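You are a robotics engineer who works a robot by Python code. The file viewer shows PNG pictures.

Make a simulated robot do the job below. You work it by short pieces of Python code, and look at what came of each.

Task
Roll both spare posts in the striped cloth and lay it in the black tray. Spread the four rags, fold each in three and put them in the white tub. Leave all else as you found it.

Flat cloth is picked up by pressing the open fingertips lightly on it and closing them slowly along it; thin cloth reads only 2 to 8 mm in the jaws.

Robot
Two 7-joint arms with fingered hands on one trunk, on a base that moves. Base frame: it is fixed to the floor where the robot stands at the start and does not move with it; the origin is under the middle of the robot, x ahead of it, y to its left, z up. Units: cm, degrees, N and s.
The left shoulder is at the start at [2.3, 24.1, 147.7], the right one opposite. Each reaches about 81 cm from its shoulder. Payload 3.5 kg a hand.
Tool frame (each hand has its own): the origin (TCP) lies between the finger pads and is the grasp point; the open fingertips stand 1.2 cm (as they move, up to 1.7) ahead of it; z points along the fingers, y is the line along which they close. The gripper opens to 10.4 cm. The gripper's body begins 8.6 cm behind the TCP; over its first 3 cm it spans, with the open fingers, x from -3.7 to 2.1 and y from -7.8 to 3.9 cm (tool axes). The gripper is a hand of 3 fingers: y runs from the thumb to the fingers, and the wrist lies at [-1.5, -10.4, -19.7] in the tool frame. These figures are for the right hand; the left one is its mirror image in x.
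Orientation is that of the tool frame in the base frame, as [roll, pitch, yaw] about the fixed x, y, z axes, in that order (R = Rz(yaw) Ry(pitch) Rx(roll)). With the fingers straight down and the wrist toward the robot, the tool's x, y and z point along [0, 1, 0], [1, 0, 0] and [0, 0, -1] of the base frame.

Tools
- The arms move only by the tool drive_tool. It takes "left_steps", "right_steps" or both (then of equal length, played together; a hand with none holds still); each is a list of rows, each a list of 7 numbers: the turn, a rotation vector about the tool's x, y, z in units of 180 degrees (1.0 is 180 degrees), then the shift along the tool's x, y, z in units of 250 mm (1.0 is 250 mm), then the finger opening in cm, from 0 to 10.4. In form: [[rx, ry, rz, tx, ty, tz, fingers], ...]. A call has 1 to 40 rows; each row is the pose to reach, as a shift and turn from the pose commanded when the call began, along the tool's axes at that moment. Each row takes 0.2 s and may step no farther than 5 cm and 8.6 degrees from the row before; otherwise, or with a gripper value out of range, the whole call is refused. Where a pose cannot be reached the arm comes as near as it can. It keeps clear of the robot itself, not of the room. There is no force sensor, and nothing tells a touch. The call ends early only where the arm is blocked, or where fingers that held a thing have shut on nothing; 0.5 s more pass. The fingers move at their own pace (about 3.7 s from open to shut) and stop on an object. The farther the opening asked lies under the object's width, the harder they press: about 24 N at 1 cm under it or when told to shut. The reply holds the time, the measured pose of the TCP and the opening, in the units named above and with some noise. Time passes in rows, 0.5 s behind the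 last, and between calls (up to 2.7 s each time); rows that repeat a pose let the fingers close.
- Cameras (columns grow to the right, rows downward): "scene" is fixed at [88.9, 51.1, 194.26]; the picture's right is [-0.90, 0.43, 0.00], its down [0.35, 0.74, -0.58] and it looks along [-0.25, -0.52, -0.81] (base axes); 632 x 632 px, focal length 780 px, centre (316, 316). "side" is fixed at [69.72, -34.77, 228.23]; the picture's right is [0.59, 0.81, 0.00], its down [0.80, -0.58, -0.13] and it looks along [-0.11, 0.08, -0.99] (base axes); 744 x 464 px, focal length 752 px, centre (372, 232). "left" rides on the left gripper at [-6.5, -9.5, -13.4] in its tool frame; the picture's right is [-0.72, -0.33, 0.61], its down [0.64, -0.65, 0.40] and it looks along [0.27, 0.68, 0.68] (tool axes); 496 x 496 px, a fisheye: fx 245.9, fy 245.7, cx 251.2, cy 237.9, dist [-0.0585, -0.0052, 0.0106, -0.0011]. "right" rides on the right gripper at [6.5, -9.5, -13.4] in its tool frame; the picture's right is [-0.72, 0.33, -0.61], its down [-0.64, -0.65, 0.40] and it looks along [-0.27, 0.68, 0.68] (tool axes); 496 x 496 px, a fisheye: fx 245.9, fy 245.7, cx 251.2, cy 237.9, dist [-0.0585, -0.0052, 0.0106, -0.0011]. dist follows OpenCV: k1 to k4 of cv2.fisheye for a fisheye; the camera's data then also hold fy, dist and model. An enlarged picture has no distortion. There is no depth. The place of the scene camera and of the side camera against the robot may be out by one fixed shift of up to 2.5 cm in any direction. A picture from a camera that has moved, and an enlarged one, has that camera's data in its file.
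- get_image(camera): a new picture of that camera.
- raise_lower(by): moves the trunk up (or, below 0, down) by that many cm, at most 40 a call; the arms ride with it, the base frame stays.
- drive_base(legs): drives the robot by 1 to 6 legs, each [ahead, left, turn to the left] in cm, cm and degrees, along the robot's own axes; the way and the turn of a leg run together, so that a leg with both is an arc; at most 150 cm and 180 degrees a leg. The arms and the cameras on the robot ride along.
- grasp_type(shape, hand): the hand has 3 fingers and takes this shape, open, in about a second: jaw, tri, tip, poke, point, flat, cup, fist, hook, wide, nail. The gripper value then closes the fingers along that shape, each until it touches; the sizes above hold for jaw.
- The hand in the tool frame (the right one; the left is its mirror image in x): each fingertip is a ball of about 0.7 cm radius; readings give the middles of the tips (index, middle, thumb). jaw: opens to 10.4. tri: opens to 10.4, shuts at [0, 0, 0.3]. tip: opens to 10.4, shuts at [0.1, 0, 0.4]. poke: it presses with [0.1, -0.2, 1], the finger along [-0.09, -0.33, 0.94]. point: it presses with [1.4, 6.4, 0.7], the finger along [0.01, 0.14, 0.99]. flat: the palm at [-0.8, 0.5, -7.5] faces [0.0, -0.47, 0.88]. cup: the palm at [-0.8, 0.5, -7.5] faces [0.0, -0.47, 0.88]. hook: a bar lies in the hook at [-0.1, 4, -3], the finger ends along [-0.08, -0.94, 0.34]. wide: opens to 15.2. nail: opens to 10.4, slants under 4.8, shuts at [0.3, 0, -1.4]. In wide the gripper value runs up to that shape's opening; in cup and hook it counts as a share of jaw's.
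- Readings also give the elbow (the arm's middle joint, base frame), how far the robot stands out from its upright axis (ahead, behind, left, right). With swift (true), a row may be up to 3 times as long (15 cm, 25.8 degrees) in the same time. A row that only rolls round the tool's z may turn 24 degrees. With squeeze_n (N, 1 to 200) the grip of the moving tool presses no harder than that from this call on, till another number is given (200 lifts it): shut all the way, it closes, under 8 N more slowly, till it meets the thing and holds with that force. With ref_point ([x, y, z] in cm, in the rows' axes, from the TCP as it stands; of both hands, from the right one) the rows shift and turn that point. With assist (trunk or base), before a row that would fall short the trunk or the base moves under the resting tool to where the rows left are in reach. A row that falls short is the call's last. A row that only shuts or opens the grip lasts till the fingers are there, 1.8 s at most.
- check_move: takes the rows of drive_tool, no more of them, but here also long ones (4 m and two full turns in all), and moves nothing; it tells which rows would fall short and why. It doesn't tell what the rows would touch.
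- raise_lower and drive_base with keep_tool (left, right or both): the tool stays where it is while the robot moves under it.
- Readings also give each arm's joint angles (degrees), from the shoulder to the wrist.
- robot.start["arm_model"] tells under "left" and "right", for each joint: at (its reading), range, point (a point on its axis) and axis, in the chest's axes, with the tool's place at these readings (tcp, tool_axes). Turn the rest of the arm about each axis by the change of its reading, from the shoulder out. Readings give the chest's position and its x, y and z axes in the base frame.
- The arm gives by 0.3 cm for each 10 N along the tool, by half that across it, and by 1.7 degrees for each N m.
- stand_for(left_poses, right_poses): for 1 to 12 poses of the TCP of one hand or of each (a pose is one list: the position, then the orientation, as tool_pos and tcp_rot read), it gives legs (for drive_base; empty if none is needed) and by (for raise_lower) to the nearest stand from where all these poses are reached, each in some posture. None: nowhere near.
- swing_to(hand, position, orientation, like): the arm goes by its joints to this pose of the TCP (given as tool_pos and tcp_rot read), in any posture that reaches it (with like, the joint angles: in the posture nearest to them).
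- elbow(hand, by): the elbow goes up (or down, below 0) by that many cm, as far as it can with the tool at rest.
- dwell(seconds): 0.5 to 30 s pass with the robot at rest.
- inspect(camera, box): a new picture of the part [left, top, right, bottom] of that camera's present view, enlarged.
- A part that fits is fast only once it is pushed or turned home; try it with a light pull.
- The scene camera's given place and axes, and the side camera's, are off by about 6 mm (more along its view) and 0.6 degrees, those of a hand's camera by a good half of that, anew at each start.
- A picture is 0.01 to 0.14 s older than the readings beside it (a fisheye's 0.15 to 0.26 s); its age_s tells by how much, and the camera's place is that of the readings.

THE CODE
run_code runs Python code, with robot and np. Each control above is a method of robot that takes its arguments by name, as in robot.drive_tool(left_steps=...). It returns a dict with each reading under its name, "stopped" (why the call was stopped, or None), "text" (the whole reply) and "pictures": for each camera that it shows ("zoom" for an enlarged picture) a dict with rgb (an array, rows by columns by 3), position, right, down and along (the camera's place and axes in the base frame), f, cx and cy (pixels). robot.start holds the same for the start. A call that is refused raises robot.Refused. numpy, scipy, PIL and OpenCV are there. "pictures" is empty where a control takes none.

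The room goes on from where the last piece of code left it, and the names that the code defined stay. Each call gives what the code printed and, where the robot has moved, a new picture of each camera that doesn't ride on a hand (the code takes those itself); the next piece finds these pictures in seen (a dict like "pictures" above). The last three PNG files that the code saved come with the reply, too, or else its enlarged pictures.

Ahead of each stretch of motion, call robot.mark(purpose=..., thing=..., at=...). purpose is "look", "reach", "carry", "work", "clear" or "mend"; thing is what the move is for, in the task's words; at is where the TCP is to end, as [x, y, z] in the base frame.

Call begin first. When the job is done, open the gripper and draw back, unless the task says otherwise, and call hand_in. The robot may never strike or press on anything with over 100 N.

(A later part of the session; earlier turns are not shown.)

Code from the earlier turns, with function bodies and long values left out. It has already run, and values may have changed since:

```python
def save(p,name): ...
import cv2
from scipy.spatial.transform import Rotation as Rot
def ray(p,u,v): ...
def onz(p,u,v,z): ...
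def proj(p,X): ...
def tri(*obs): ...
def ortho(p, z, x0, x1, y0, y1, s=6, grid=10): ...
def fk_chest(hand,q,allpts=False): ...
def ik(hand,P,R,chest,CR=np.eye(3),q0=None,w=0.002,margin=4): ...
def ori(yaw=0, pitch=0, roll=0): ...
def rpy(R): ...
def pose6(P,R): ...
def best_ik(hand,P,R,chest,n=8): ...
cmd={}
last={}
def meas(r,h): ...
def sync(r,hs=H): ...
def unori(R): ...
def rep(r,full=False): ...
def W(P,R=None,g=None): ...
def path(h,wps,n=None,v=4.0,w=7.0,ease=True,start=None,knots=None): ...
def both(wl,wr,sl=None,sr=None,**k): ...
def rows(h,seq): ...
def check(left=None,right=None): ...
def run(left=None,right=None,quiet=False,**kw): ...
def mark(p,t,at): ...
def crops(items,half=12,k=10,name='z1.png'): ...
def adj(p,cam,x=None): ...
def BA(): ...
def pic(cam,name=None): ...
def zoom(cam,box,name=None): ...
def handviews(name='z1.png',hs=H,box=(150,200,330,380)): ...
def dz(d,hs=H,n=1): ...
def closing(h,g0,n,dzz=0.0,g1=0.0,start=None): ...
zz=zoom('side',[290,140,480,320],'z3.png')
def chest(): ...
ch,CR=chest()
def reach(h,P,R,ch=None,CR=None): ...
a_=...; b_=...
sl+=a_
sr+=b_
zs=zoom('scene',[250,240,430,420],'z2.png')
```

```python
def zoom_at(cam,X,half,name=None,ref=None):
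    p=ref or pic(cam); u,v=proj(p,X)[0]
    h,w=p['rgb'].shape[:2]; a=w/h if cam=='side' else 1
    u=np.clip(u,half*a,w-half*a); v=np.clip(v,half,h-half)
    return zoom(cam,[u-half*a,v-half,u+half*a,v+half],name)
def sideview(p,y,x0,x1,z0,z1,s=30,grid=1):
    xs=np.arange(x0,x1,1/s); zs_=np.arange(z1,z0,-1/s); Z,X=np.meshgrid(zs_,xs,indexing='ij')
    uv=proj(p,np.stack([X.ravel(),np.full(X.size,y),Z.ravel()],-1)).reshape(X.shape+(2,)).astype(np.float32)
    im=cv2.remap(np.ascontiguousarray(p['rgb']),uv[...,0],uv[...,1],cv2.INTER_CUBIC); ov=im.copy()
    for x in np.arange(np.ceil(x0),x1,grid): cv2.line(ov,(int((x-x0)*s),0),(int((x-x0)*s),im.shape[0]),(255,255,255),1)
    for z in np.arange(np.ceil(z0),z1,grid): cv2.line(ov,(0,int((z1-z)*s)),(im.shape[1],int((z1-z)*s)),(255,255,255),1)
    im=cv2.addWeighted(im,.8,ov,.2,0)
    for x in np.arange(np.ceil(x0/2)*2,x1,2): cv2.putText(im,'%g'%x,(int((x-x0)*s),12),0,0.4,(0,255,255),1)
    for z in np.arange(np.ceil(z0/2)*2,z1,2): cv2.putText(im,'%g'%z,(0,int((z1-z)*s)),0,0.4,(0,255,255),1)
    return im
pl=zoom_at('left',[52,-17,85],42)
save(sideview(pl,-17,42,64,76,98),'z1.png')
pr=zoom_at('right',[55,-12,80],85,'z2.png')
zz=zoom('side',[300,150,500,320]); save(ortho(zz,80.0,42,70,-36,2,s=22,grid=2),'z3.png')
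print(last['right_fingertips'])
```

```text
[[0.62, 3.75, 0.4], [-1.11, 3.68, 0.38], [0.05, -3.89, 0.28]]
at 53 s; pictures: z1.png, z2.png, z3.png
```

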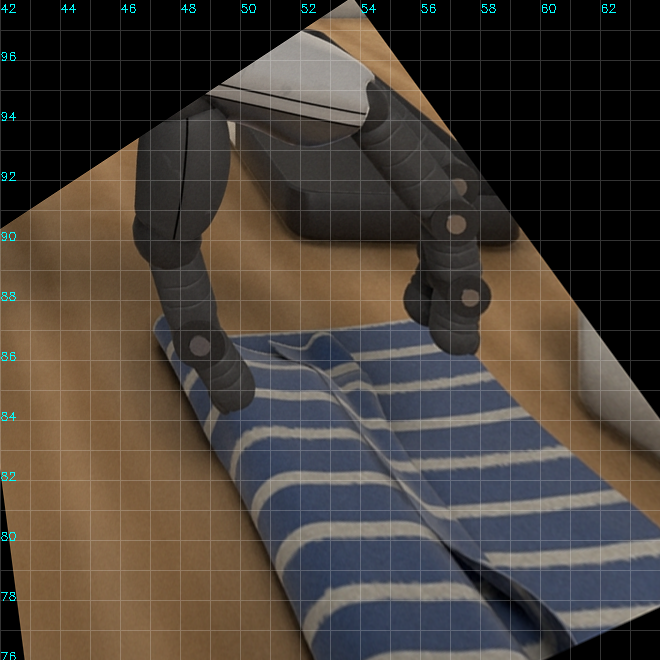

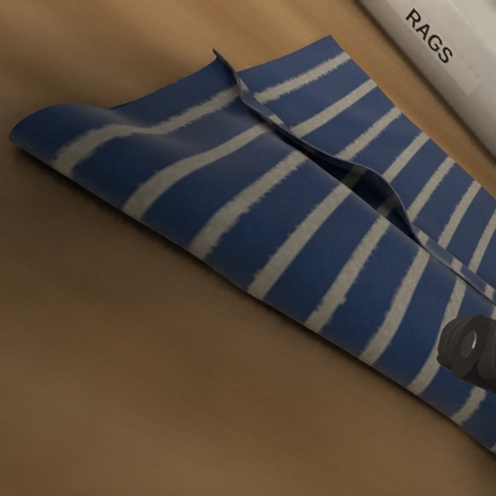

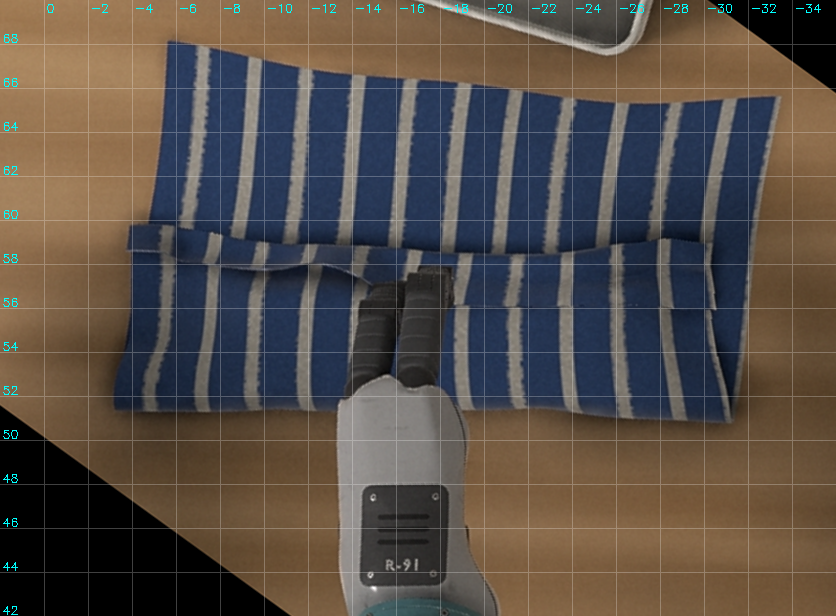

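```python
ZT=78.15
GY=-18.4
mark('reach','striped cloth with posts',[54.0,GY,80.1])
s=path('right',[W([53.9,GY,82.5],ori(0,14),5.8),W([54.0,GY,80.12],None,5.7)],v=1.3)
s+=closing('right',5.7,6,g1=2.5,start=s[-1])
r=run(right=s,squeeze_n=10); print(r['right_fingertips'])
pl=zoom_at('left',[54,-15,81],36); save(sideview(pl,-18,44,66,74,92),'z1.png')
zs=zoom('scene',[250,250,410,410],'z2.png'); pr=zoom_at('right',[54,-16,80],85,'z3.png')
```

```text
t 55.7 stopped None
  left [50.01 14.01 92.98] ypr [-48.1  -0.    0.2] gap 2.86 | err [ 0.01  0.01 -0.02] 0.2 q [ 16  63 -30 124  62 -55  -6] elb [22.2, 40.1, 113.3]
  right [ 53.95 -18.32  80.29] ypr [ 0.1 14.2  0.2] gap 4.12 | err [-0.05  0.08  0.17] 0.3 q [  6  15 -46 103 -29 -60  57] elb [19.6, -40.1, 98.0]
[[0.62, 2.73, 0.48], [-1.06, 2.74, 0.19], [0.02, -2.65, 0.18]]
at 56 s; pictures: scene, side, z1.png, z2.png, z3.png
```

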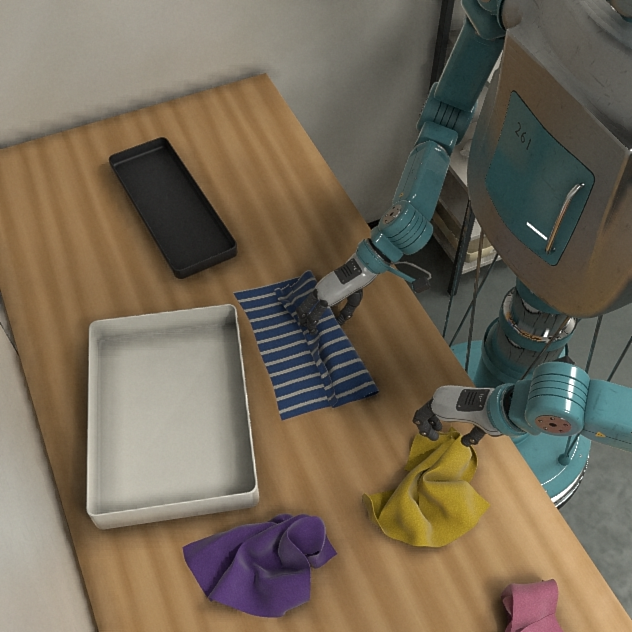

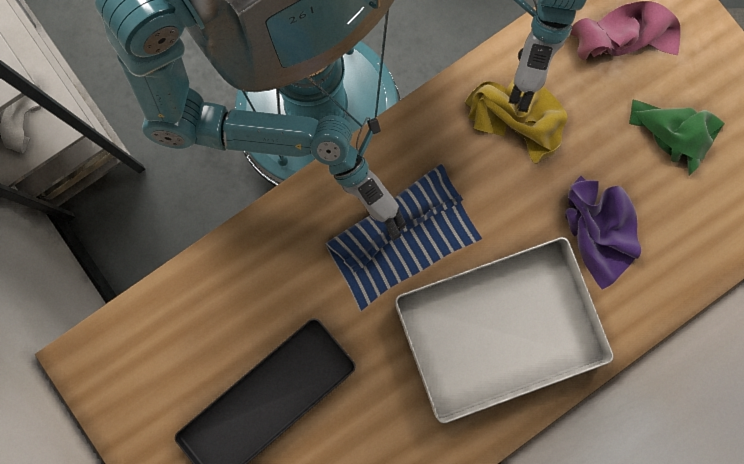

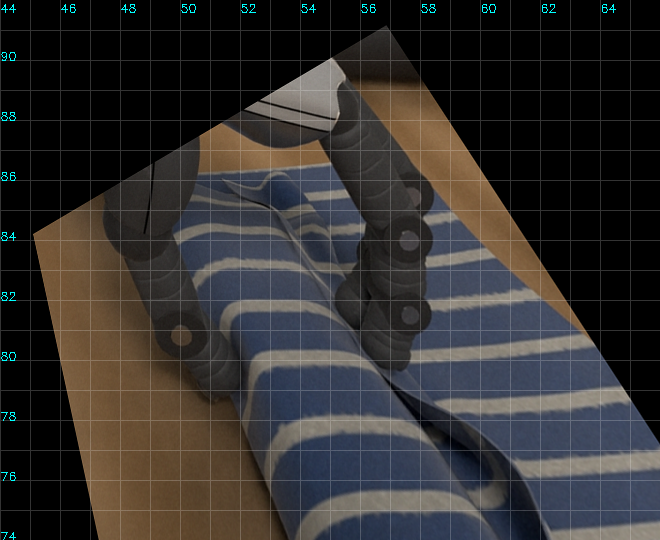

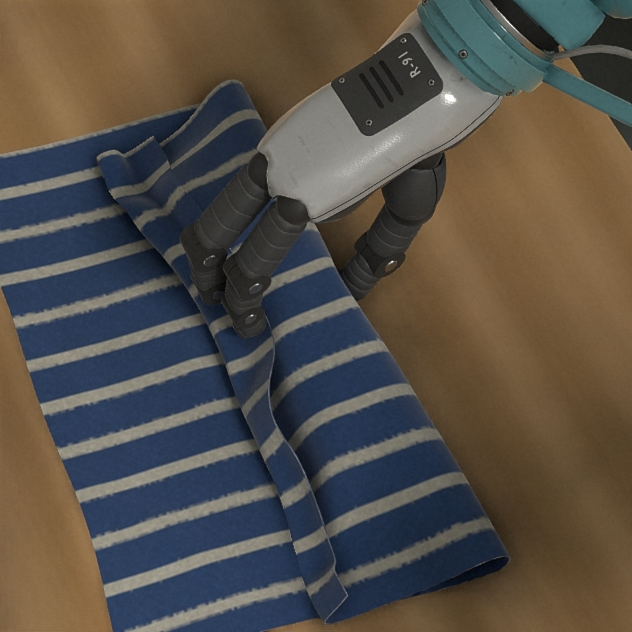

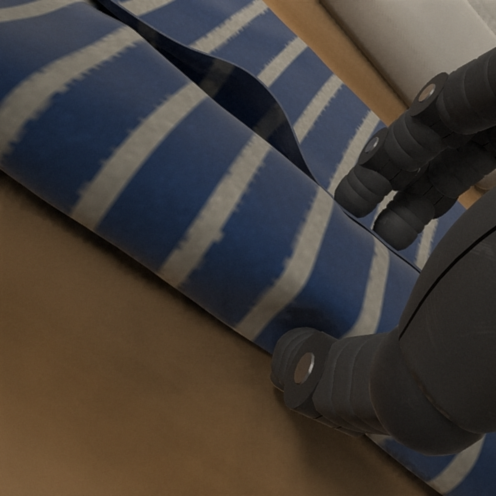

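```python
def about(h,piv,deg,n,shift=(0,0,0),axis=(0,1,0),start=None,g=None):
    P,R,g0=cmd[h] if start is None else start; piv=np.array(piv,float); out=[]
    for i in range(1,n+1):
        u=i/n; u=0.5*u+0.5*(3*u*u-2*u**3)
        Q=Rot.from_rotvec(np.array(axis,float)*np.radians(deg*u)).as_matrix()
        out.append((piv+Q@(P-piv)+np.array(shift)*u,Q@R,g0 if g is None else g))
    return out
s=about('right',[56.2,GY,78.2],52,12,shift=(0,0,0.12))
check(right=s)
mark('work','striped cloth with posts',s[-1][0])
r=run(right=s); print(r['right_fingertips'])
pl=zoom_at('left',[54,-15,81],36); save(sideview(pl,-18,44,66,74,92),'z1.png')
zs=zoom('scene',[240,250,400,410],'z2.png'); pr=zoom_at('right',[54,-14,80],85,'z3.png')
```

```text
check: every row is in reach
right fingertips at the last pose, as now bent (base frame): [[58.1, -17.7, 79.3], [58.2, -19.4, 79.4], [54.1, -18.3, 82.7]]
t 58.6 stopped None
  left [49.98 14.   92.99] ypr [-48.1  -0.    0.3] gap 2.86 | err [-0.02  0.   -0.01] 0.3 q [ 16  63 -30 124  62 -55  -6] elb [22.2, 40.1, 113.3]
  right [ 56.54 -18.26  81.73] ypr [  0.6 -37.8   0.8] gap 2.86 | err [0.18 0.14 0.49] 0.6 q [ 40   2 -36  66  23 -95  31] elb [36.0, -33.7, 104.3]
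[[0.53, 1.67, 0.28], [-1.15, 1.93, 0.27], [-0.01, -2.13, 0.15]]
at 59 s; pictures: scene, side, z1.png, z2.png, z3.png
```

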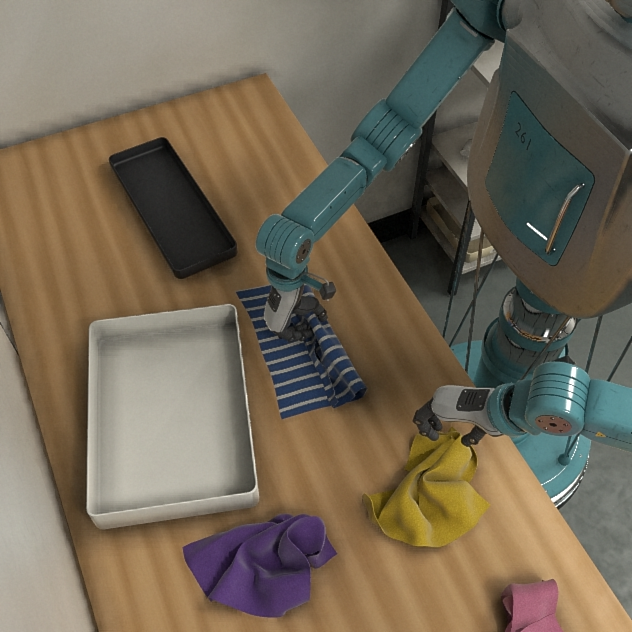

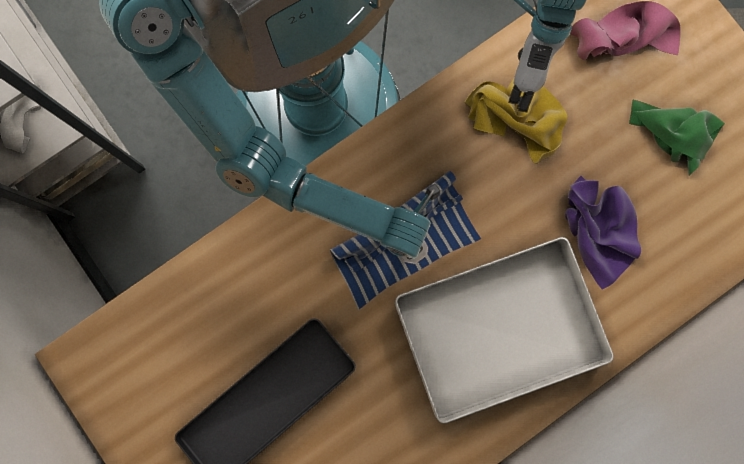

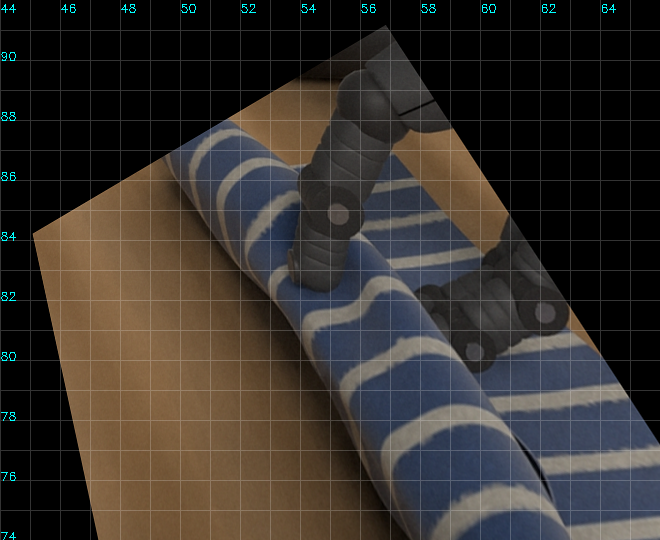

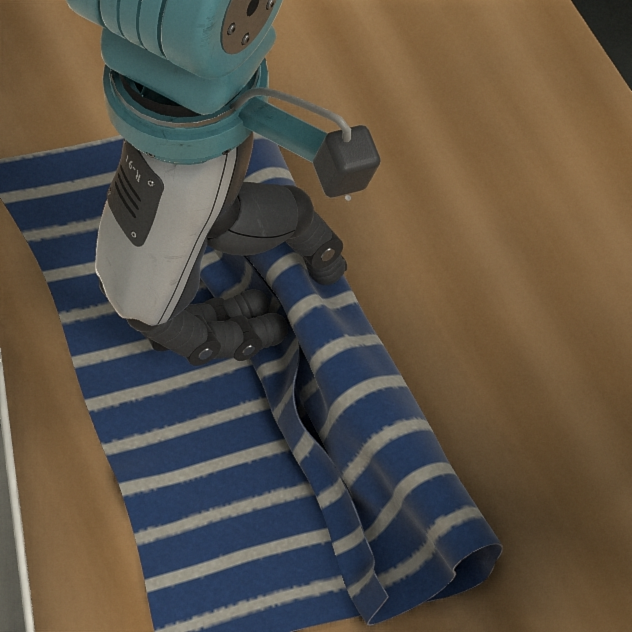

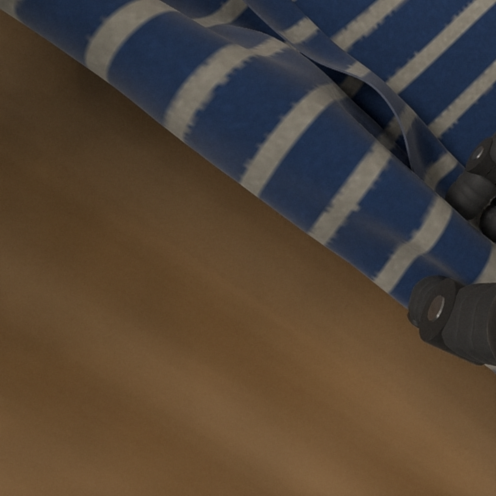

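```python
a1=zoom_at('left',[56,-8,80],26,'z1.png')
a2=zoom_at('scene',[56,-7,80],45,'z2.png')
zz=zoom('side',[310,160,490,310]); save(ortho(zz,82,46,70,-36,2,s=22,grid=2),'z3.png')
```

```text
at 59 s; pictures: z1.png, z2.png, z3.png
```

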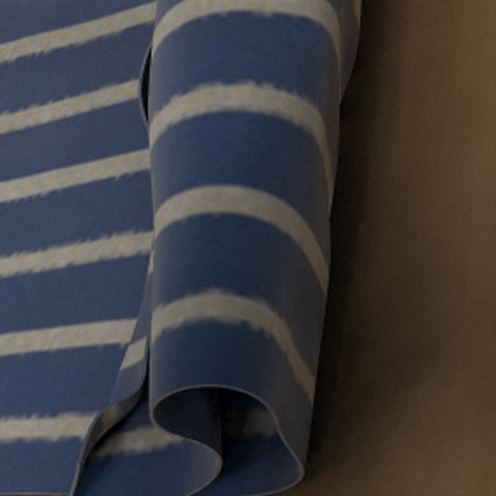

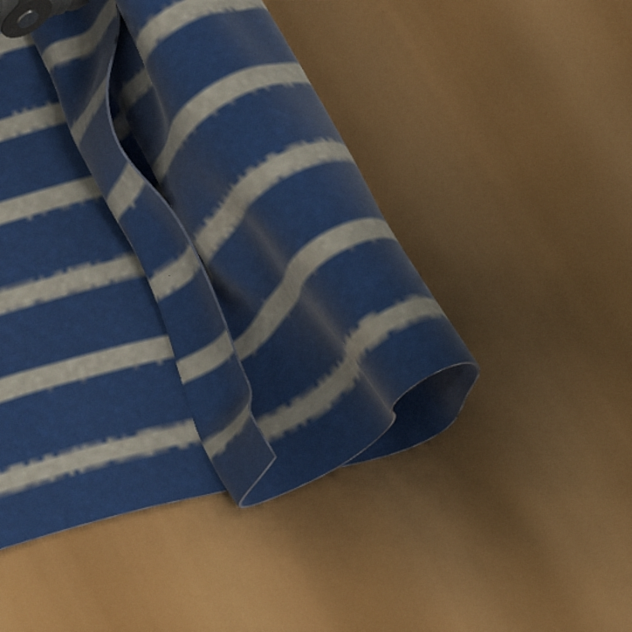

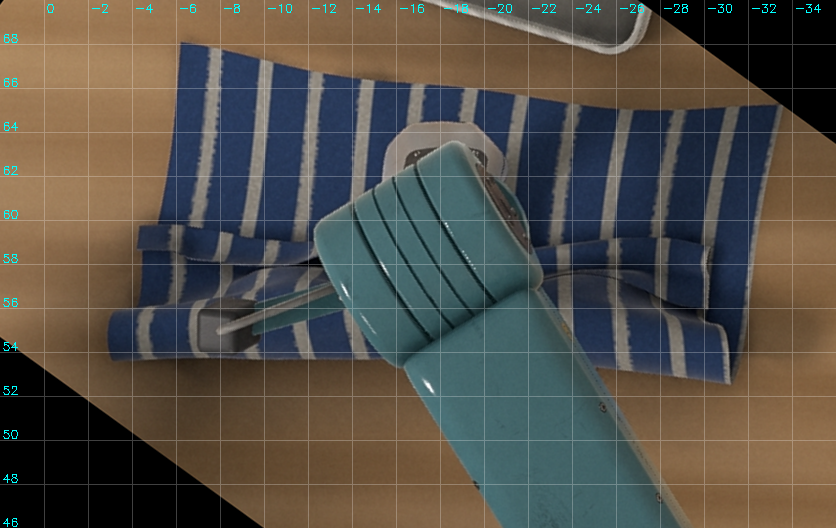

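```python
def tips(T,F,y,yaw=0):
    T=np.array(T,float);F=np.array(F,float); d=F-T; p=np.degrees(np.arctan2(d[1],d[0])); R=ori(yaw,p)
    m=(T+F)/2; return (np.array([m[0],y,m[1]])-0.3*R[:,2],R,float(max(0,np.linalg.norm(d)-1.55)))
def tipseq(keys,y):
    out=[]
    for (T0,F0,_),(T1,F1,n) in zip(keys,keys[1:]):
        for i in range(1,n+1):
            u=i/n; out.append(tips(np.array(T0)*(1-u)+np.array(T1)*u,np.array(F0)*(1-u)+np.array(F1)*u,y))
    return out
s=tipseq([((54.7,82.6),(57.8,80.2),0),((54.7,82.5),(59.0,80.0),3),((55.0,82.3),(61.4,80.4),5),((57.0,81.9),(63.8,81.4),4),((59.0,81.5),(65.9,82.4),4)],GY)
for p,R,g in s[::3]: print(p,unori(R).round(),round(g,1))
check(right=s)
mark('work','striped cloth with posts',s[-1][0])
r=run(right=s); print(r['right_fingertips'])
pl=zoom_at('left',[58,-15,81],36); save(sideview(pl,-18,48,70,74,92),'z1.png')
zs=zoom('scene',[220,260,380,420],'z2.png'); a1=zoom_at('left',[58,-8,80],26,'z3.png')
```

```text
[ 56.62 -18.4   81.6 ] [  0. -35.   0.] 2.7
[ 57.26 -18.4   81.54] [  0. -27.   0.] 3.7
[ 58.03 -18.4   81.61] [  0. -19.   0.] 4.8
[ 59.35 -18.4   81.8 ] [  0. -10.   0.] 5.2
[ 60.92 -18.4   82.02] [ 0. -1.  0.] 5.3
[ 62.41 -18.4   82.25] [0. 7. 0.] 5.4
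check: every row is in reach
right fingertips at the last pose, as now bent (base frame): [[63.8, -17.7, 82.2], [64.1, -19.4, 82.2], [60.3, -18.3, 81.8]]
t 62.6 stopped None
  left [50.01 14.   92.99] ypr [-48.1  -0.    0.2] gap 2.86 | err [ 0.01  0.   -0.01] 0.2 q [ 16  63 -30 124  62 -55  -6] elb [22.2, 40.1, 113.3]
  right [ 62.33 -18.27  82.33] ypr [0.4 7.4 0.3] gap 5.33 | err [-0.08  0.13  0.08] 0.5 q [ 24  12 -45  91 -10 -65  49] elb [28.51, -38.5, 100.1]
[[0.64, 3.35, 0.36], [-1.04, 3.36, 0.38], [0.06, -3.52, 0.3]]
at 63 s; pictures: scene, side, z1.png, z2.png, z3.png
```

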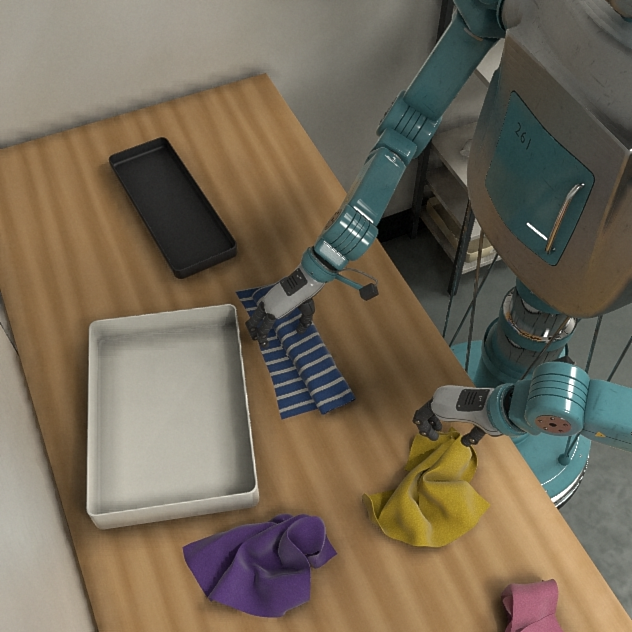

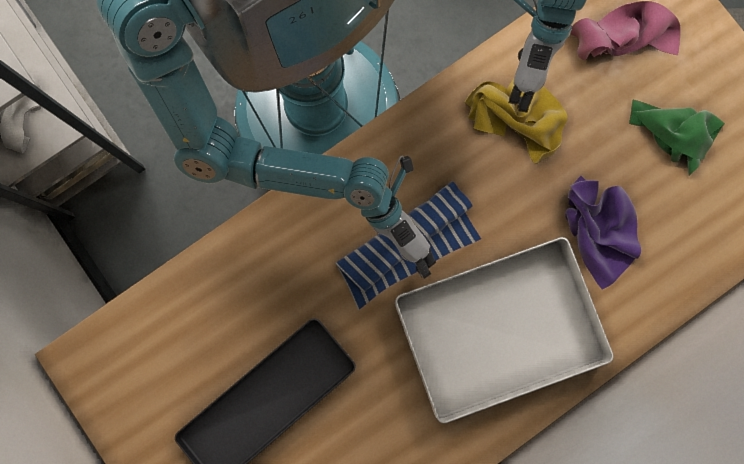

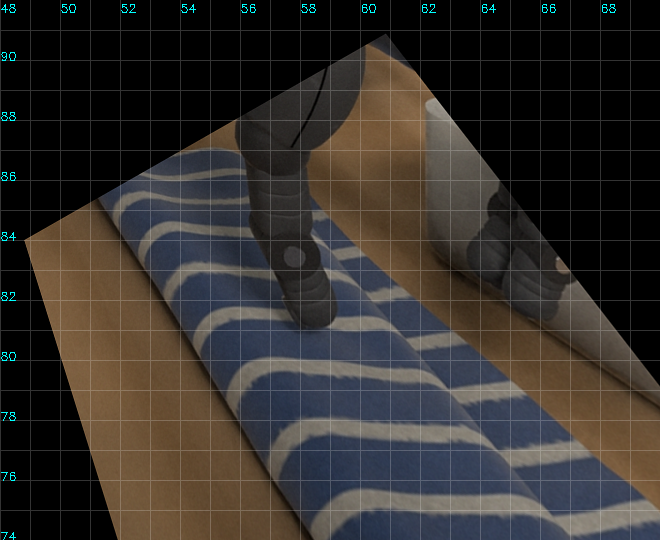

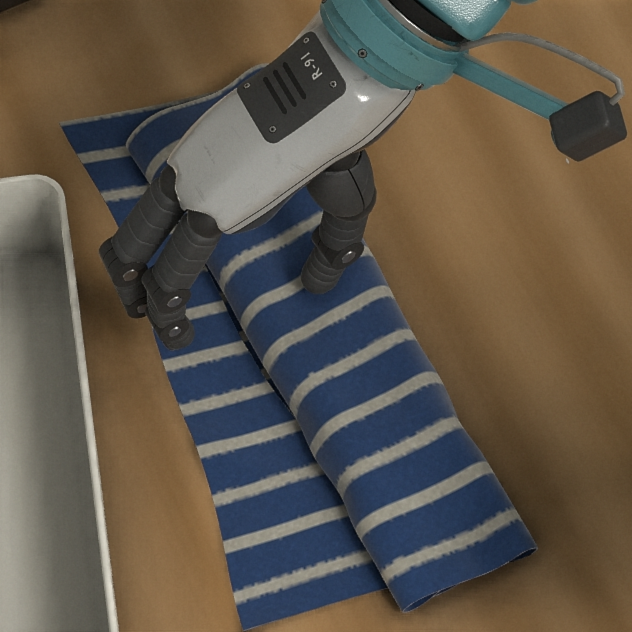

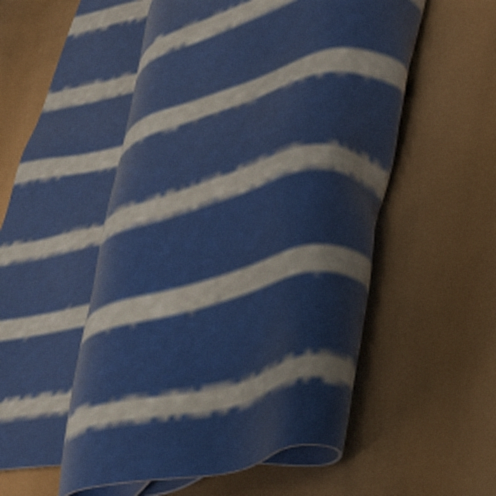

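```python
zz=zoom('side',[320,165,500,315]); save(ortho(zz,80,48,72,-36,2,s=22,grid=2),'z1.png')
save(ortho(zs,80,48,72,-36,2,s=22,grid=2),'z2.png')
a2=zoom_at('scene',[58,-6,79],40,'z3.png')
```

```text
at 63 s; pictures: z1.png, z2.png, z3.png
```

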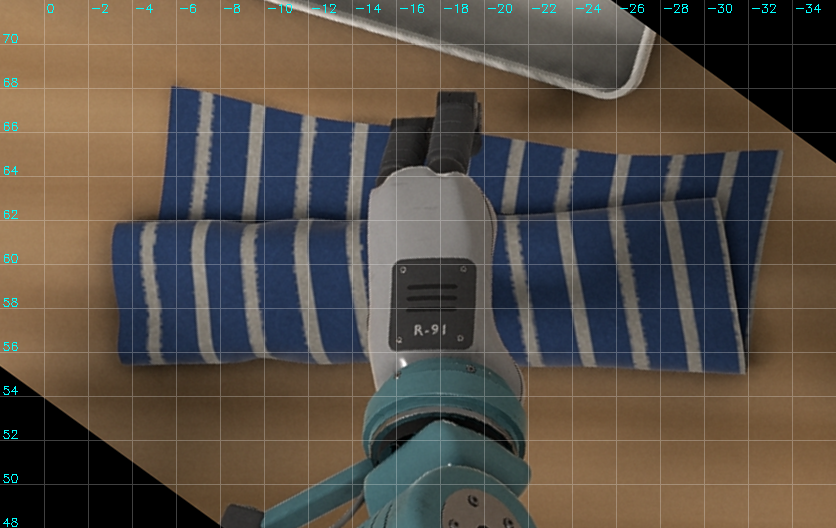

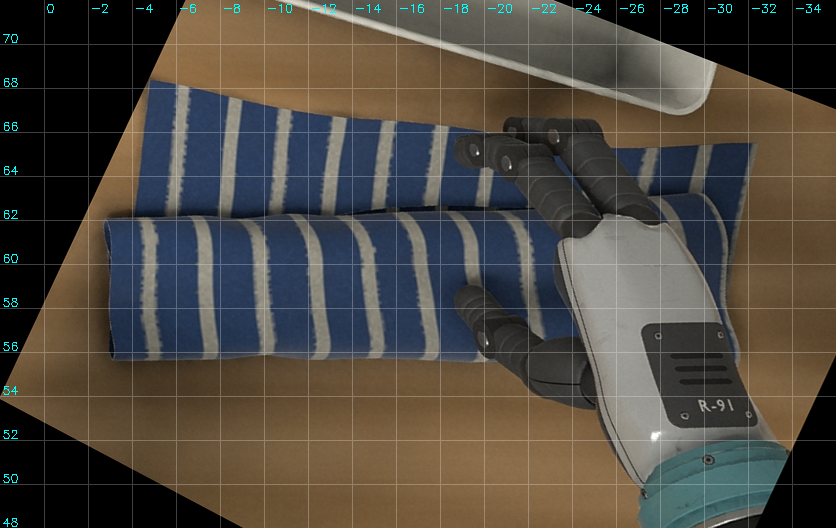

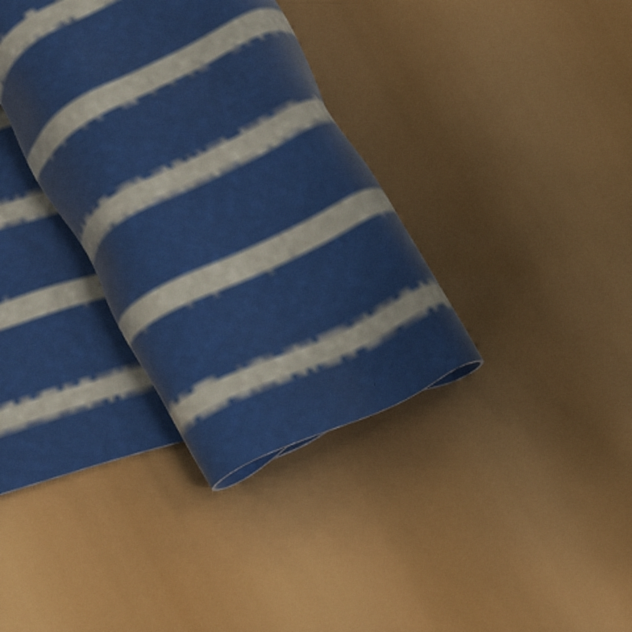

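```python
a2=zoom_at('scene',[62,-15,79],26,'z1.png')
pr=zoom_at('right',[59,-17,80],90,'z2.png')
```

```text
at 63 s; pictures: z1.png, z2.png
```

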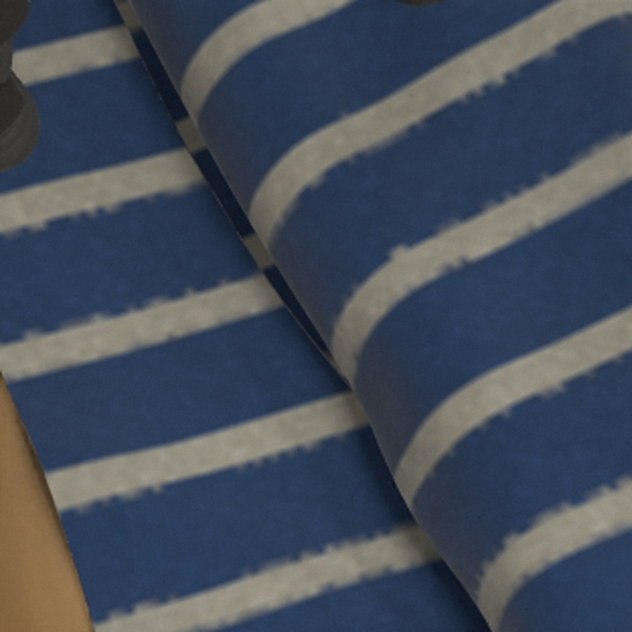

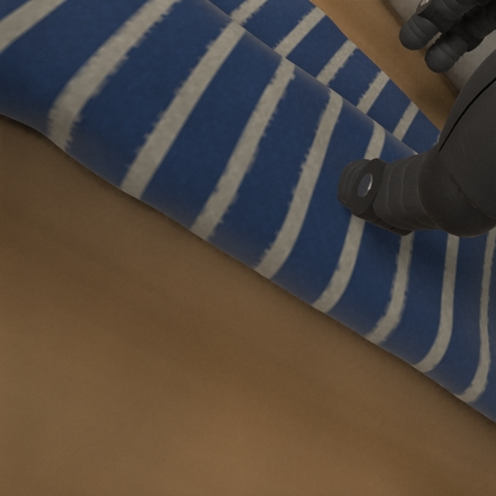

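```python
def orl(yaw,lean=0,pitch=0):
    return Rot.from_euler('y',-lean,degrees=True).as_matrix()@ori(yaw,pitch)
for yw in (60,75,90):
    for ln in (0,8):
        print(yw,ln,reach('left',[65.8,-8.5,79.2],orl(-yw,ln)),reach('right',[64.2,-27,79.2],orl(yw,ln)))
for P in ([55,-8.5,90],[44,-8.5,80]):
    for ln in (0,20,35):
        print(P,ln,reach('left',P,orl(-80,ln)),reach('right',[P[0],-27,P[2]],orl(85,ln)))
```

```text
60 0 (29, array([ 47.,   6., -52.,  50.,  58., -47., -37.])) (31, array([ 31.,   8.,  -7.,  64.,  42., -70., -63.]))
60 8 (33, array([ 44.,  10., -56.,  59.,  51., -40., -31.])) (31, array([ 25.,   8.,  -6.,  71.,  43., -65., -66.]))
75 0 (24, array([ 53.,   1., -53.,  34.,  74., -52., -65.])) (31, array([ 38.,   8., -10.,  52.,  49., -75., -79.]))
75 8 (33, array([ 53.,  10., -67.,  50.,  77., -40., -55.])) (30, array([ 31.,   7.,  -6.,  63.,  46., -73., -82.]))
90 0 None (30, array([ 48.,   7., -13.,  36.,  52., -79., -96.]))
90 8 (27, array([ 62.,   4., -86.,  34., -71.,  44.,  97.])) (37, array([ 40.,  14., -24.,  52.,  62., -72., -92.]))
[55, -8.5, 90] 0 (45, array([ 45.,  22., -56.,  94.,  62., -67., -28.])) (21, array([ 26.,  22., -16.,  96.,  61., -94., -60.]))
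[55, -8.5, 90] 20 (36, array([ 61.,  33., -87., 108.,  39., -43.,  -1.])) (33, array([ 14.,  26., -15., 111.,  56., -76., -67.]))
[55, -8.5, 90] 35 (30, array([ 61.,  35., -96., 114.,   8., -42.,  17.])) (26, array([  1.,  18.,  -6., 118.,  48., -69., -83.]))
[44, -8.5, 80] 0 (41, array([ 43.,  32., -83., 103.,  49., -43., -10.])) (36, array([  2.,  25., -16., 106.,  57., -79., -66.]))
[44, -8.5, 80] 20 (33, array([  49.,   33., -102.,  111.,    4.,  -40.,   24.])) (29, array([-14.,  18.,  -6., 115.,  49., -67., -84.]))
[44, -8.5, 80] 35 (32, array([ 35.,  34., -95., 112., -21., -43.,  23.])) (27, array([ -23.,   16.,   -5.,  117.,   52.,  -51., -101.]))
at 63 s; pictures: none, as the robot has not moved
```

```python
RL,RR=orl(-75,4),orl(86,2)
wl=[W([57,3,91],orl(-62,3),3.2),W([64,-7.5,85.5],RL),W([65.6,-9,81.0])]
wr=[W([61.5,-19.5,86],ori(15,3),4.0),W([62.5,-26,85.5],RR,3.2),W([64.2,-27,81.0])]
sl,sr=both(wl,wr,v=2.5,w=7)
sl+=path('left',[W([65.6,-9,79.05])],n=3,start=sl[-1]); sr+=path('right',[W([64.2,-27,79.05])],n=3,start=sr[-1])
check(sl,sr); print(len(sl))
mark('mend','striped cloth',[64.2,-27,79.05])
r=run(sl,sr); print(r['left_fingertips'],r['right_fingertips'])
handviews(); zs=zoom('scene',[200,250,380,430],'z2.png')
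```

```text
check: every row is in reach
left fingertips at the last pose, as now bent (base frame): [[65.5, -11.3, 78.6], [67.2, -10.9, 78.7], [65.1, -6.9, 78.6]]
right fingertips at the last pose, as now bent (base frame): [[63.8, -23.5, 78.6], [65.5, -23.6, 78.7], [63.9, -30.4, 78.7]]
18
t 66.7 stopped None
  left [65.57 -9.12 79.27] ypr [-75.3   1.1   3.7] gap 3.16 | err [-0.03 -0.12  0.22] 0.3 q [ 50   3 -51  43  67 -50 -61] elb [39.3, 13.2, 107.5]
  right [ 64.11 -26.89  79.23] ypr [86.1  0.4 -2.2] gap 3.37 | err [-0.09  0.11  0.18] 0.3 q [ 50  21 -51  45  87 -63 -85] elb [38.5, -42.8, 108.5]
[[-0.67, 2.18, 0.36], [1.07, 2.27, 0.4], [0.01, -2.46, 0.28]] [[0.64, 2.35, 0.43], [-1.03, 2.49, 0.34], [0.07, -2.54, 0.34]]
at 67 s; pictures: scene, side, z1.png, z2.png
```

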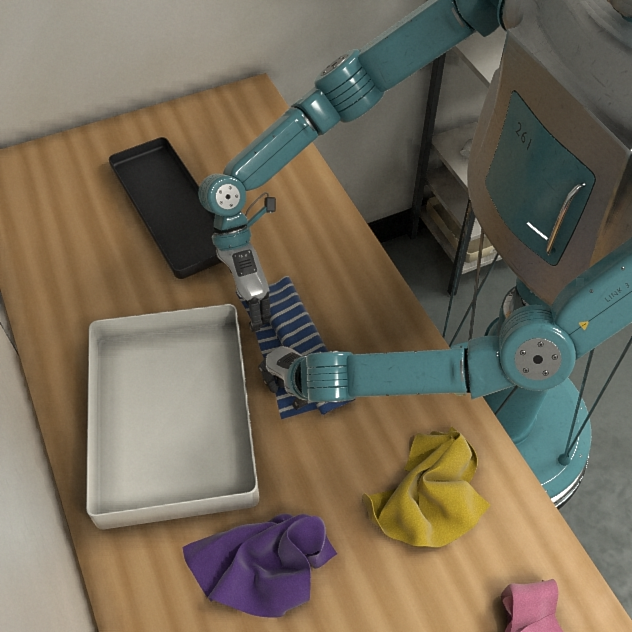

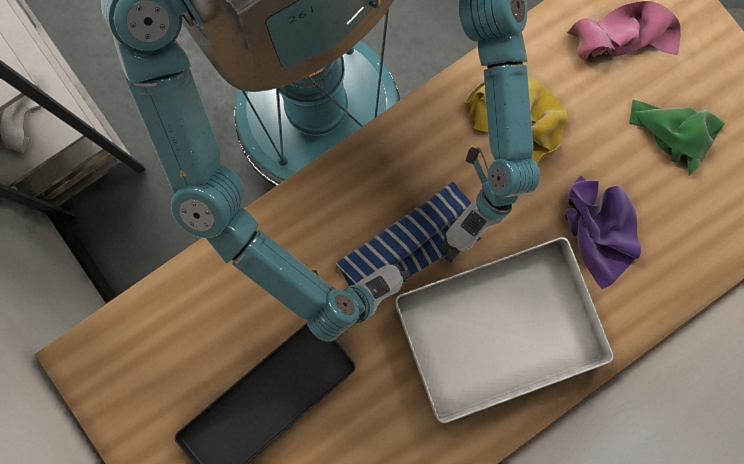

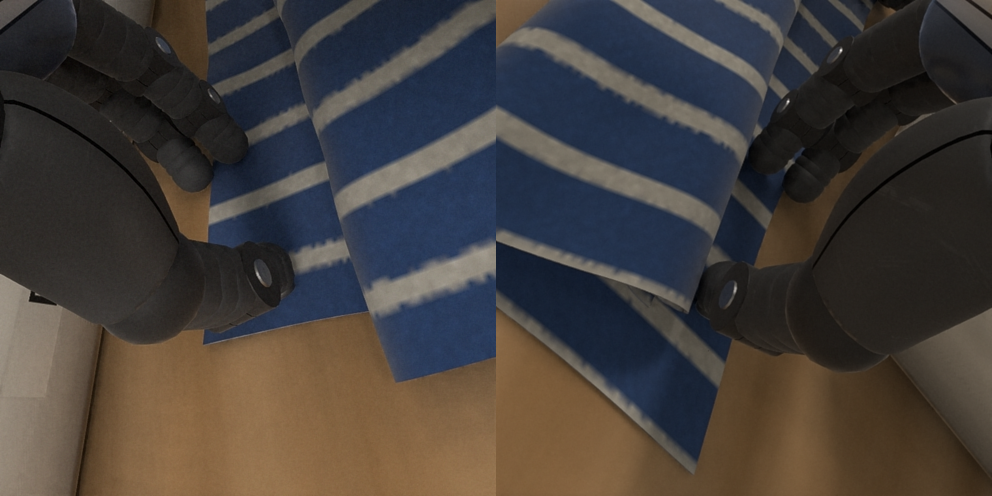

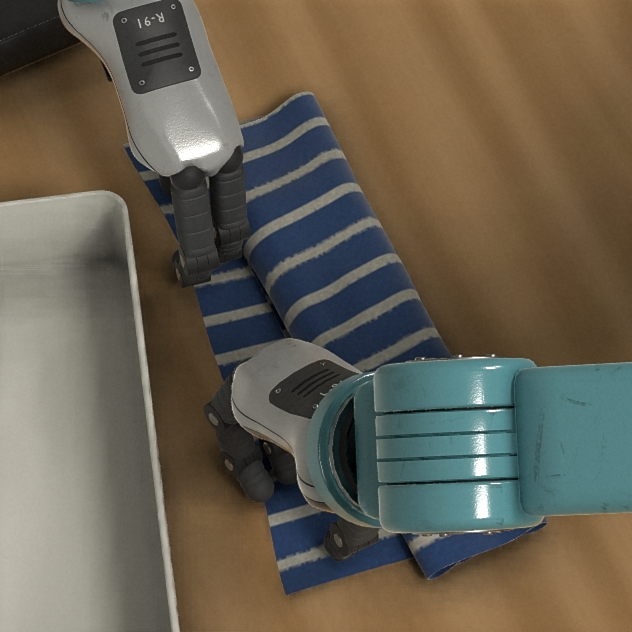

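```python
def pinch(h,g0,n=9,sweep=0.0,start=None,dzz=0.0):
    # sweep>0: TCP moves toward the fingers so that the thumb does more of the way
    P,R,_=cmd[h] if start is None else start
    yh=R[:,1].copy(); yh[2]=0; yh/=np.linalg.norm(yh)
    return [(P+yh*sweep*0.5*(g0-g)+[0,0,dzz],R,float(g)) for g in np.linspace(g0,0,n+1)[1:]]
mark('mend','striped cloth',[64.0,-25.8,79.05])
r=run(pinch('left',3.2,sweep=0.7),pinch('right',3.2,sweep=0.7),squeeze_n=20); print(r['left_fingertips'],r['right_fingertips'])
handviews(); zs=zoom('scene',[200,250,380,430],'z2.png')
```

```text
t 69.1 stopped None
  left [ 65.91 -10.14  79.13] ypr [-75.2   1.1   3.7] gap 0.32 | err [ 0.02 -0.06  0.08] 0.2 q [ 51   0 -50  38  68 -49 -63] elb [39.7, 11.9, 108.1]
  right [ 64.27 -25.75  79.26] ypr [86.   0.5 -2.2] gap 0.0 | err [-0.01  0.13  0.21] 0.4 q [ 50  20 -51  45  86 -63 -84] elb [38.7, -42.1, 108.5]
[[-0.81, 0.34, 0.2], [1.02, 0.53, 0.18], [0.05, -0.51, 0.03]] [[0.56, 0.6, 0.46], [-1.11, 0.5, 0.41], [0.04, -0.37, 0.41]]
at 70 s; pictures: scene, side, z1.png, z2.png
```

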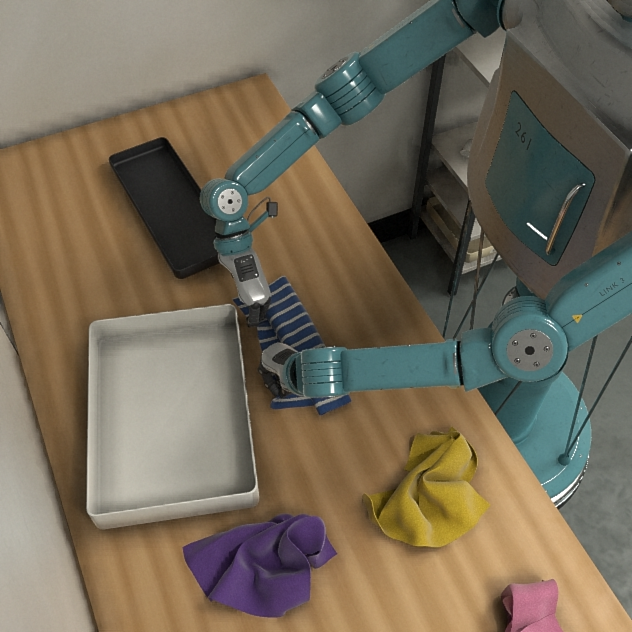

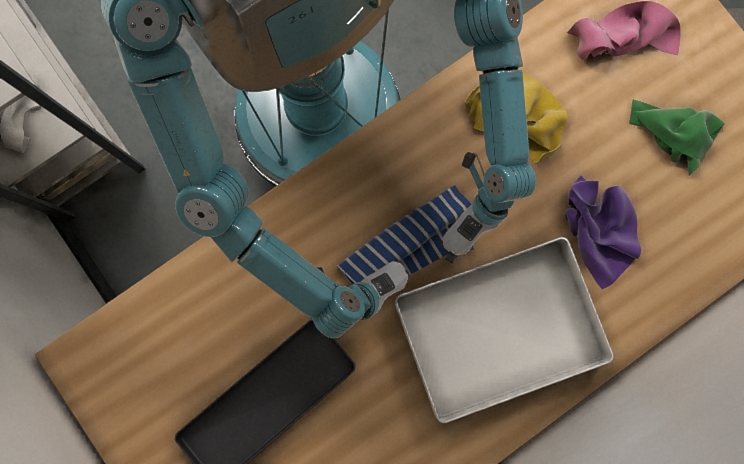

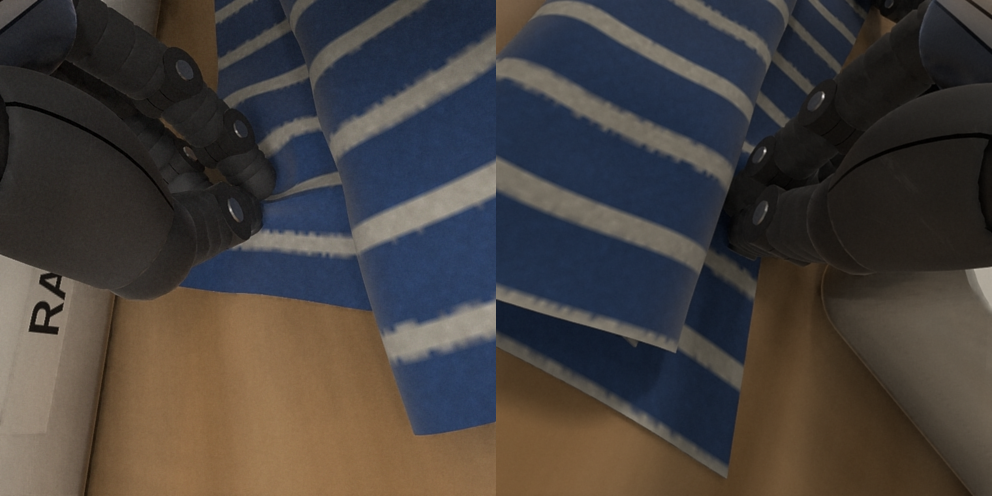

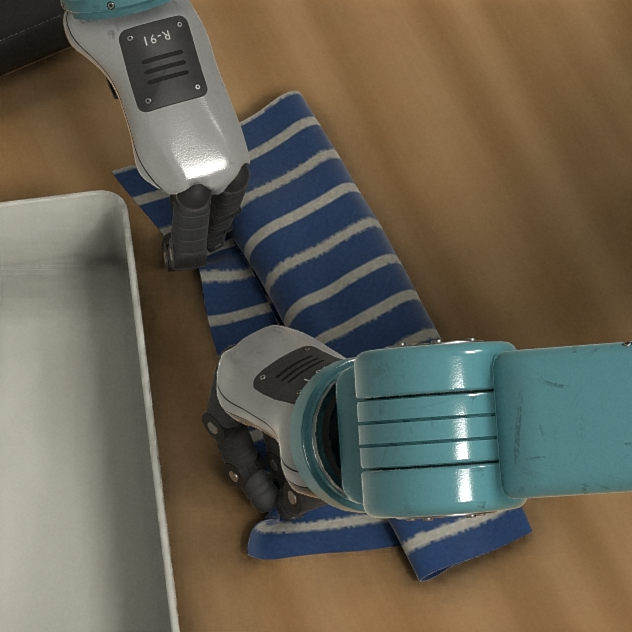

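```python
mark('mend','striped cloth',[63.2,-25.9,82.2])
pL,pR=cmd['left'][0].copy(),cmd['right'][0].copy()
sl,sr=both([W(pL+[-1.3,0,3.2])],[W(pR+[-1.0,0,3.2])],v=0.8)
r=run(sl,sr); print(r['left_fingertips'],r['right_fingertips'])
handviews(box=(130,170,350,390)); zs=zoom('scene',[200,250,380,430],'z2.png')
```

```text
t 71.3 stopped None
  left [ 64.5  -10.08  82.16] ypr [-75.3   0.9   3.6] gap 0.0 | err [-0.09  0.   -0.09] 0.4 q [ 48   7 -52  56  62 -54 -50] elb [38.8, 15.2, 107.0]
  right [ 63.23 -25.78  82.23] ypr [86.1  0.4 -2.1] gap 0.0 | err [-0.05  0.1  -0.02] 0.3 q [ 49  26 -54  59  86 -63 -75] elb [37.7, -45.2, 108.9]
[[-0.41, -0.1, 0.17], [1.16, 0.68, 0.4], [0.55, -0.4, 0.12]] [[0.73, 0.48, 0.5], [-1.12, 0.41, 0.51], [-0.12, -0.51, 0.26]]
at 72 s; pictures: scene, side, z1.png, z2.png
```

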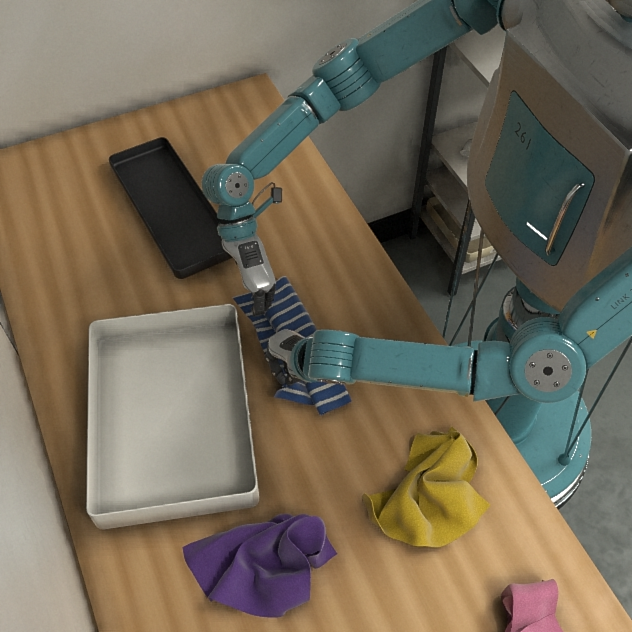

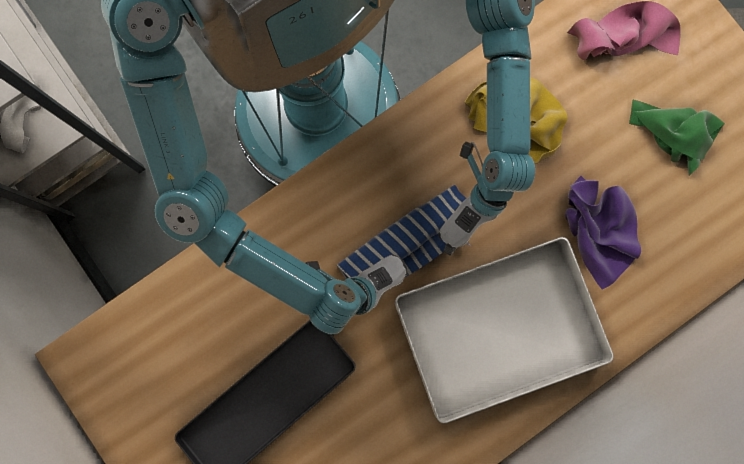

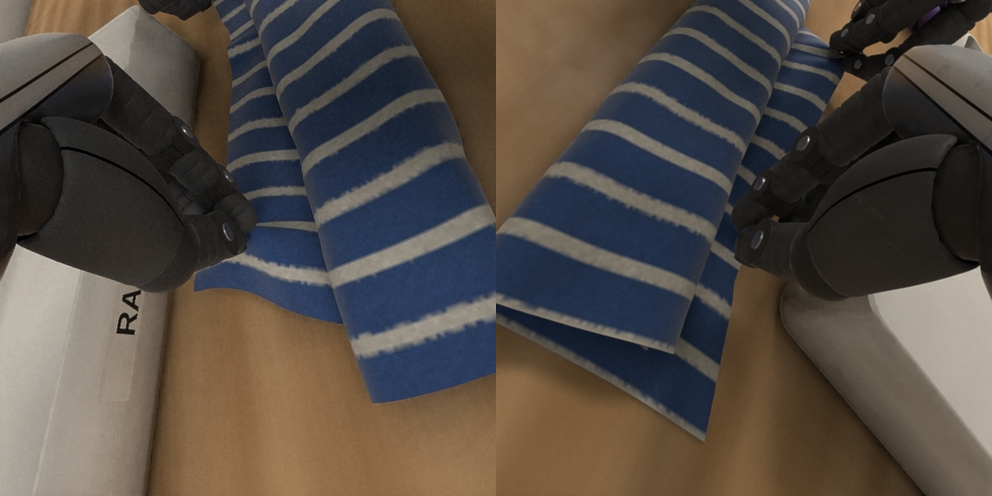

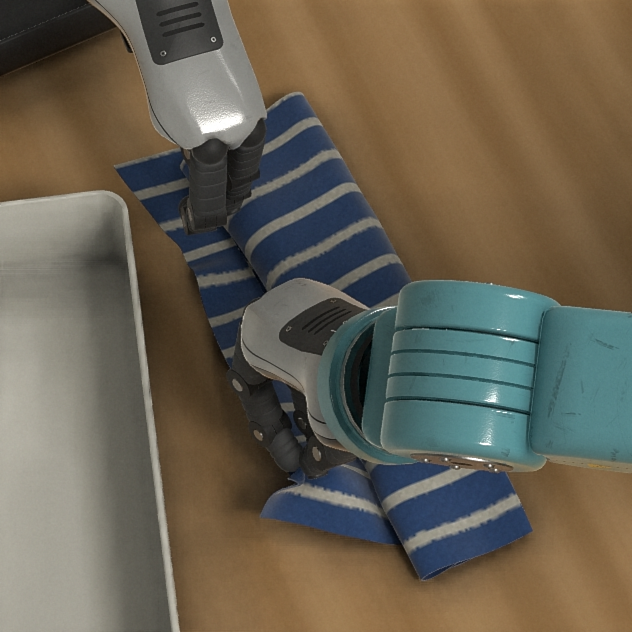

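```python
pr=zoom_at('right',[63.5,-27,78.3],70,'z2.png')
save(ortho(pr,78.25,54,70,-36,-16,s=32,grid=2),'z1.png')
zs=zoom_at('scene',[64,-27,78.3],45); save(ortho(zs,78.25,54,70,-36,-16,s=32,grid=2),'z3.png')
```

```text
at 72 s; pictures: z2.png, z1.png, z3.png
```

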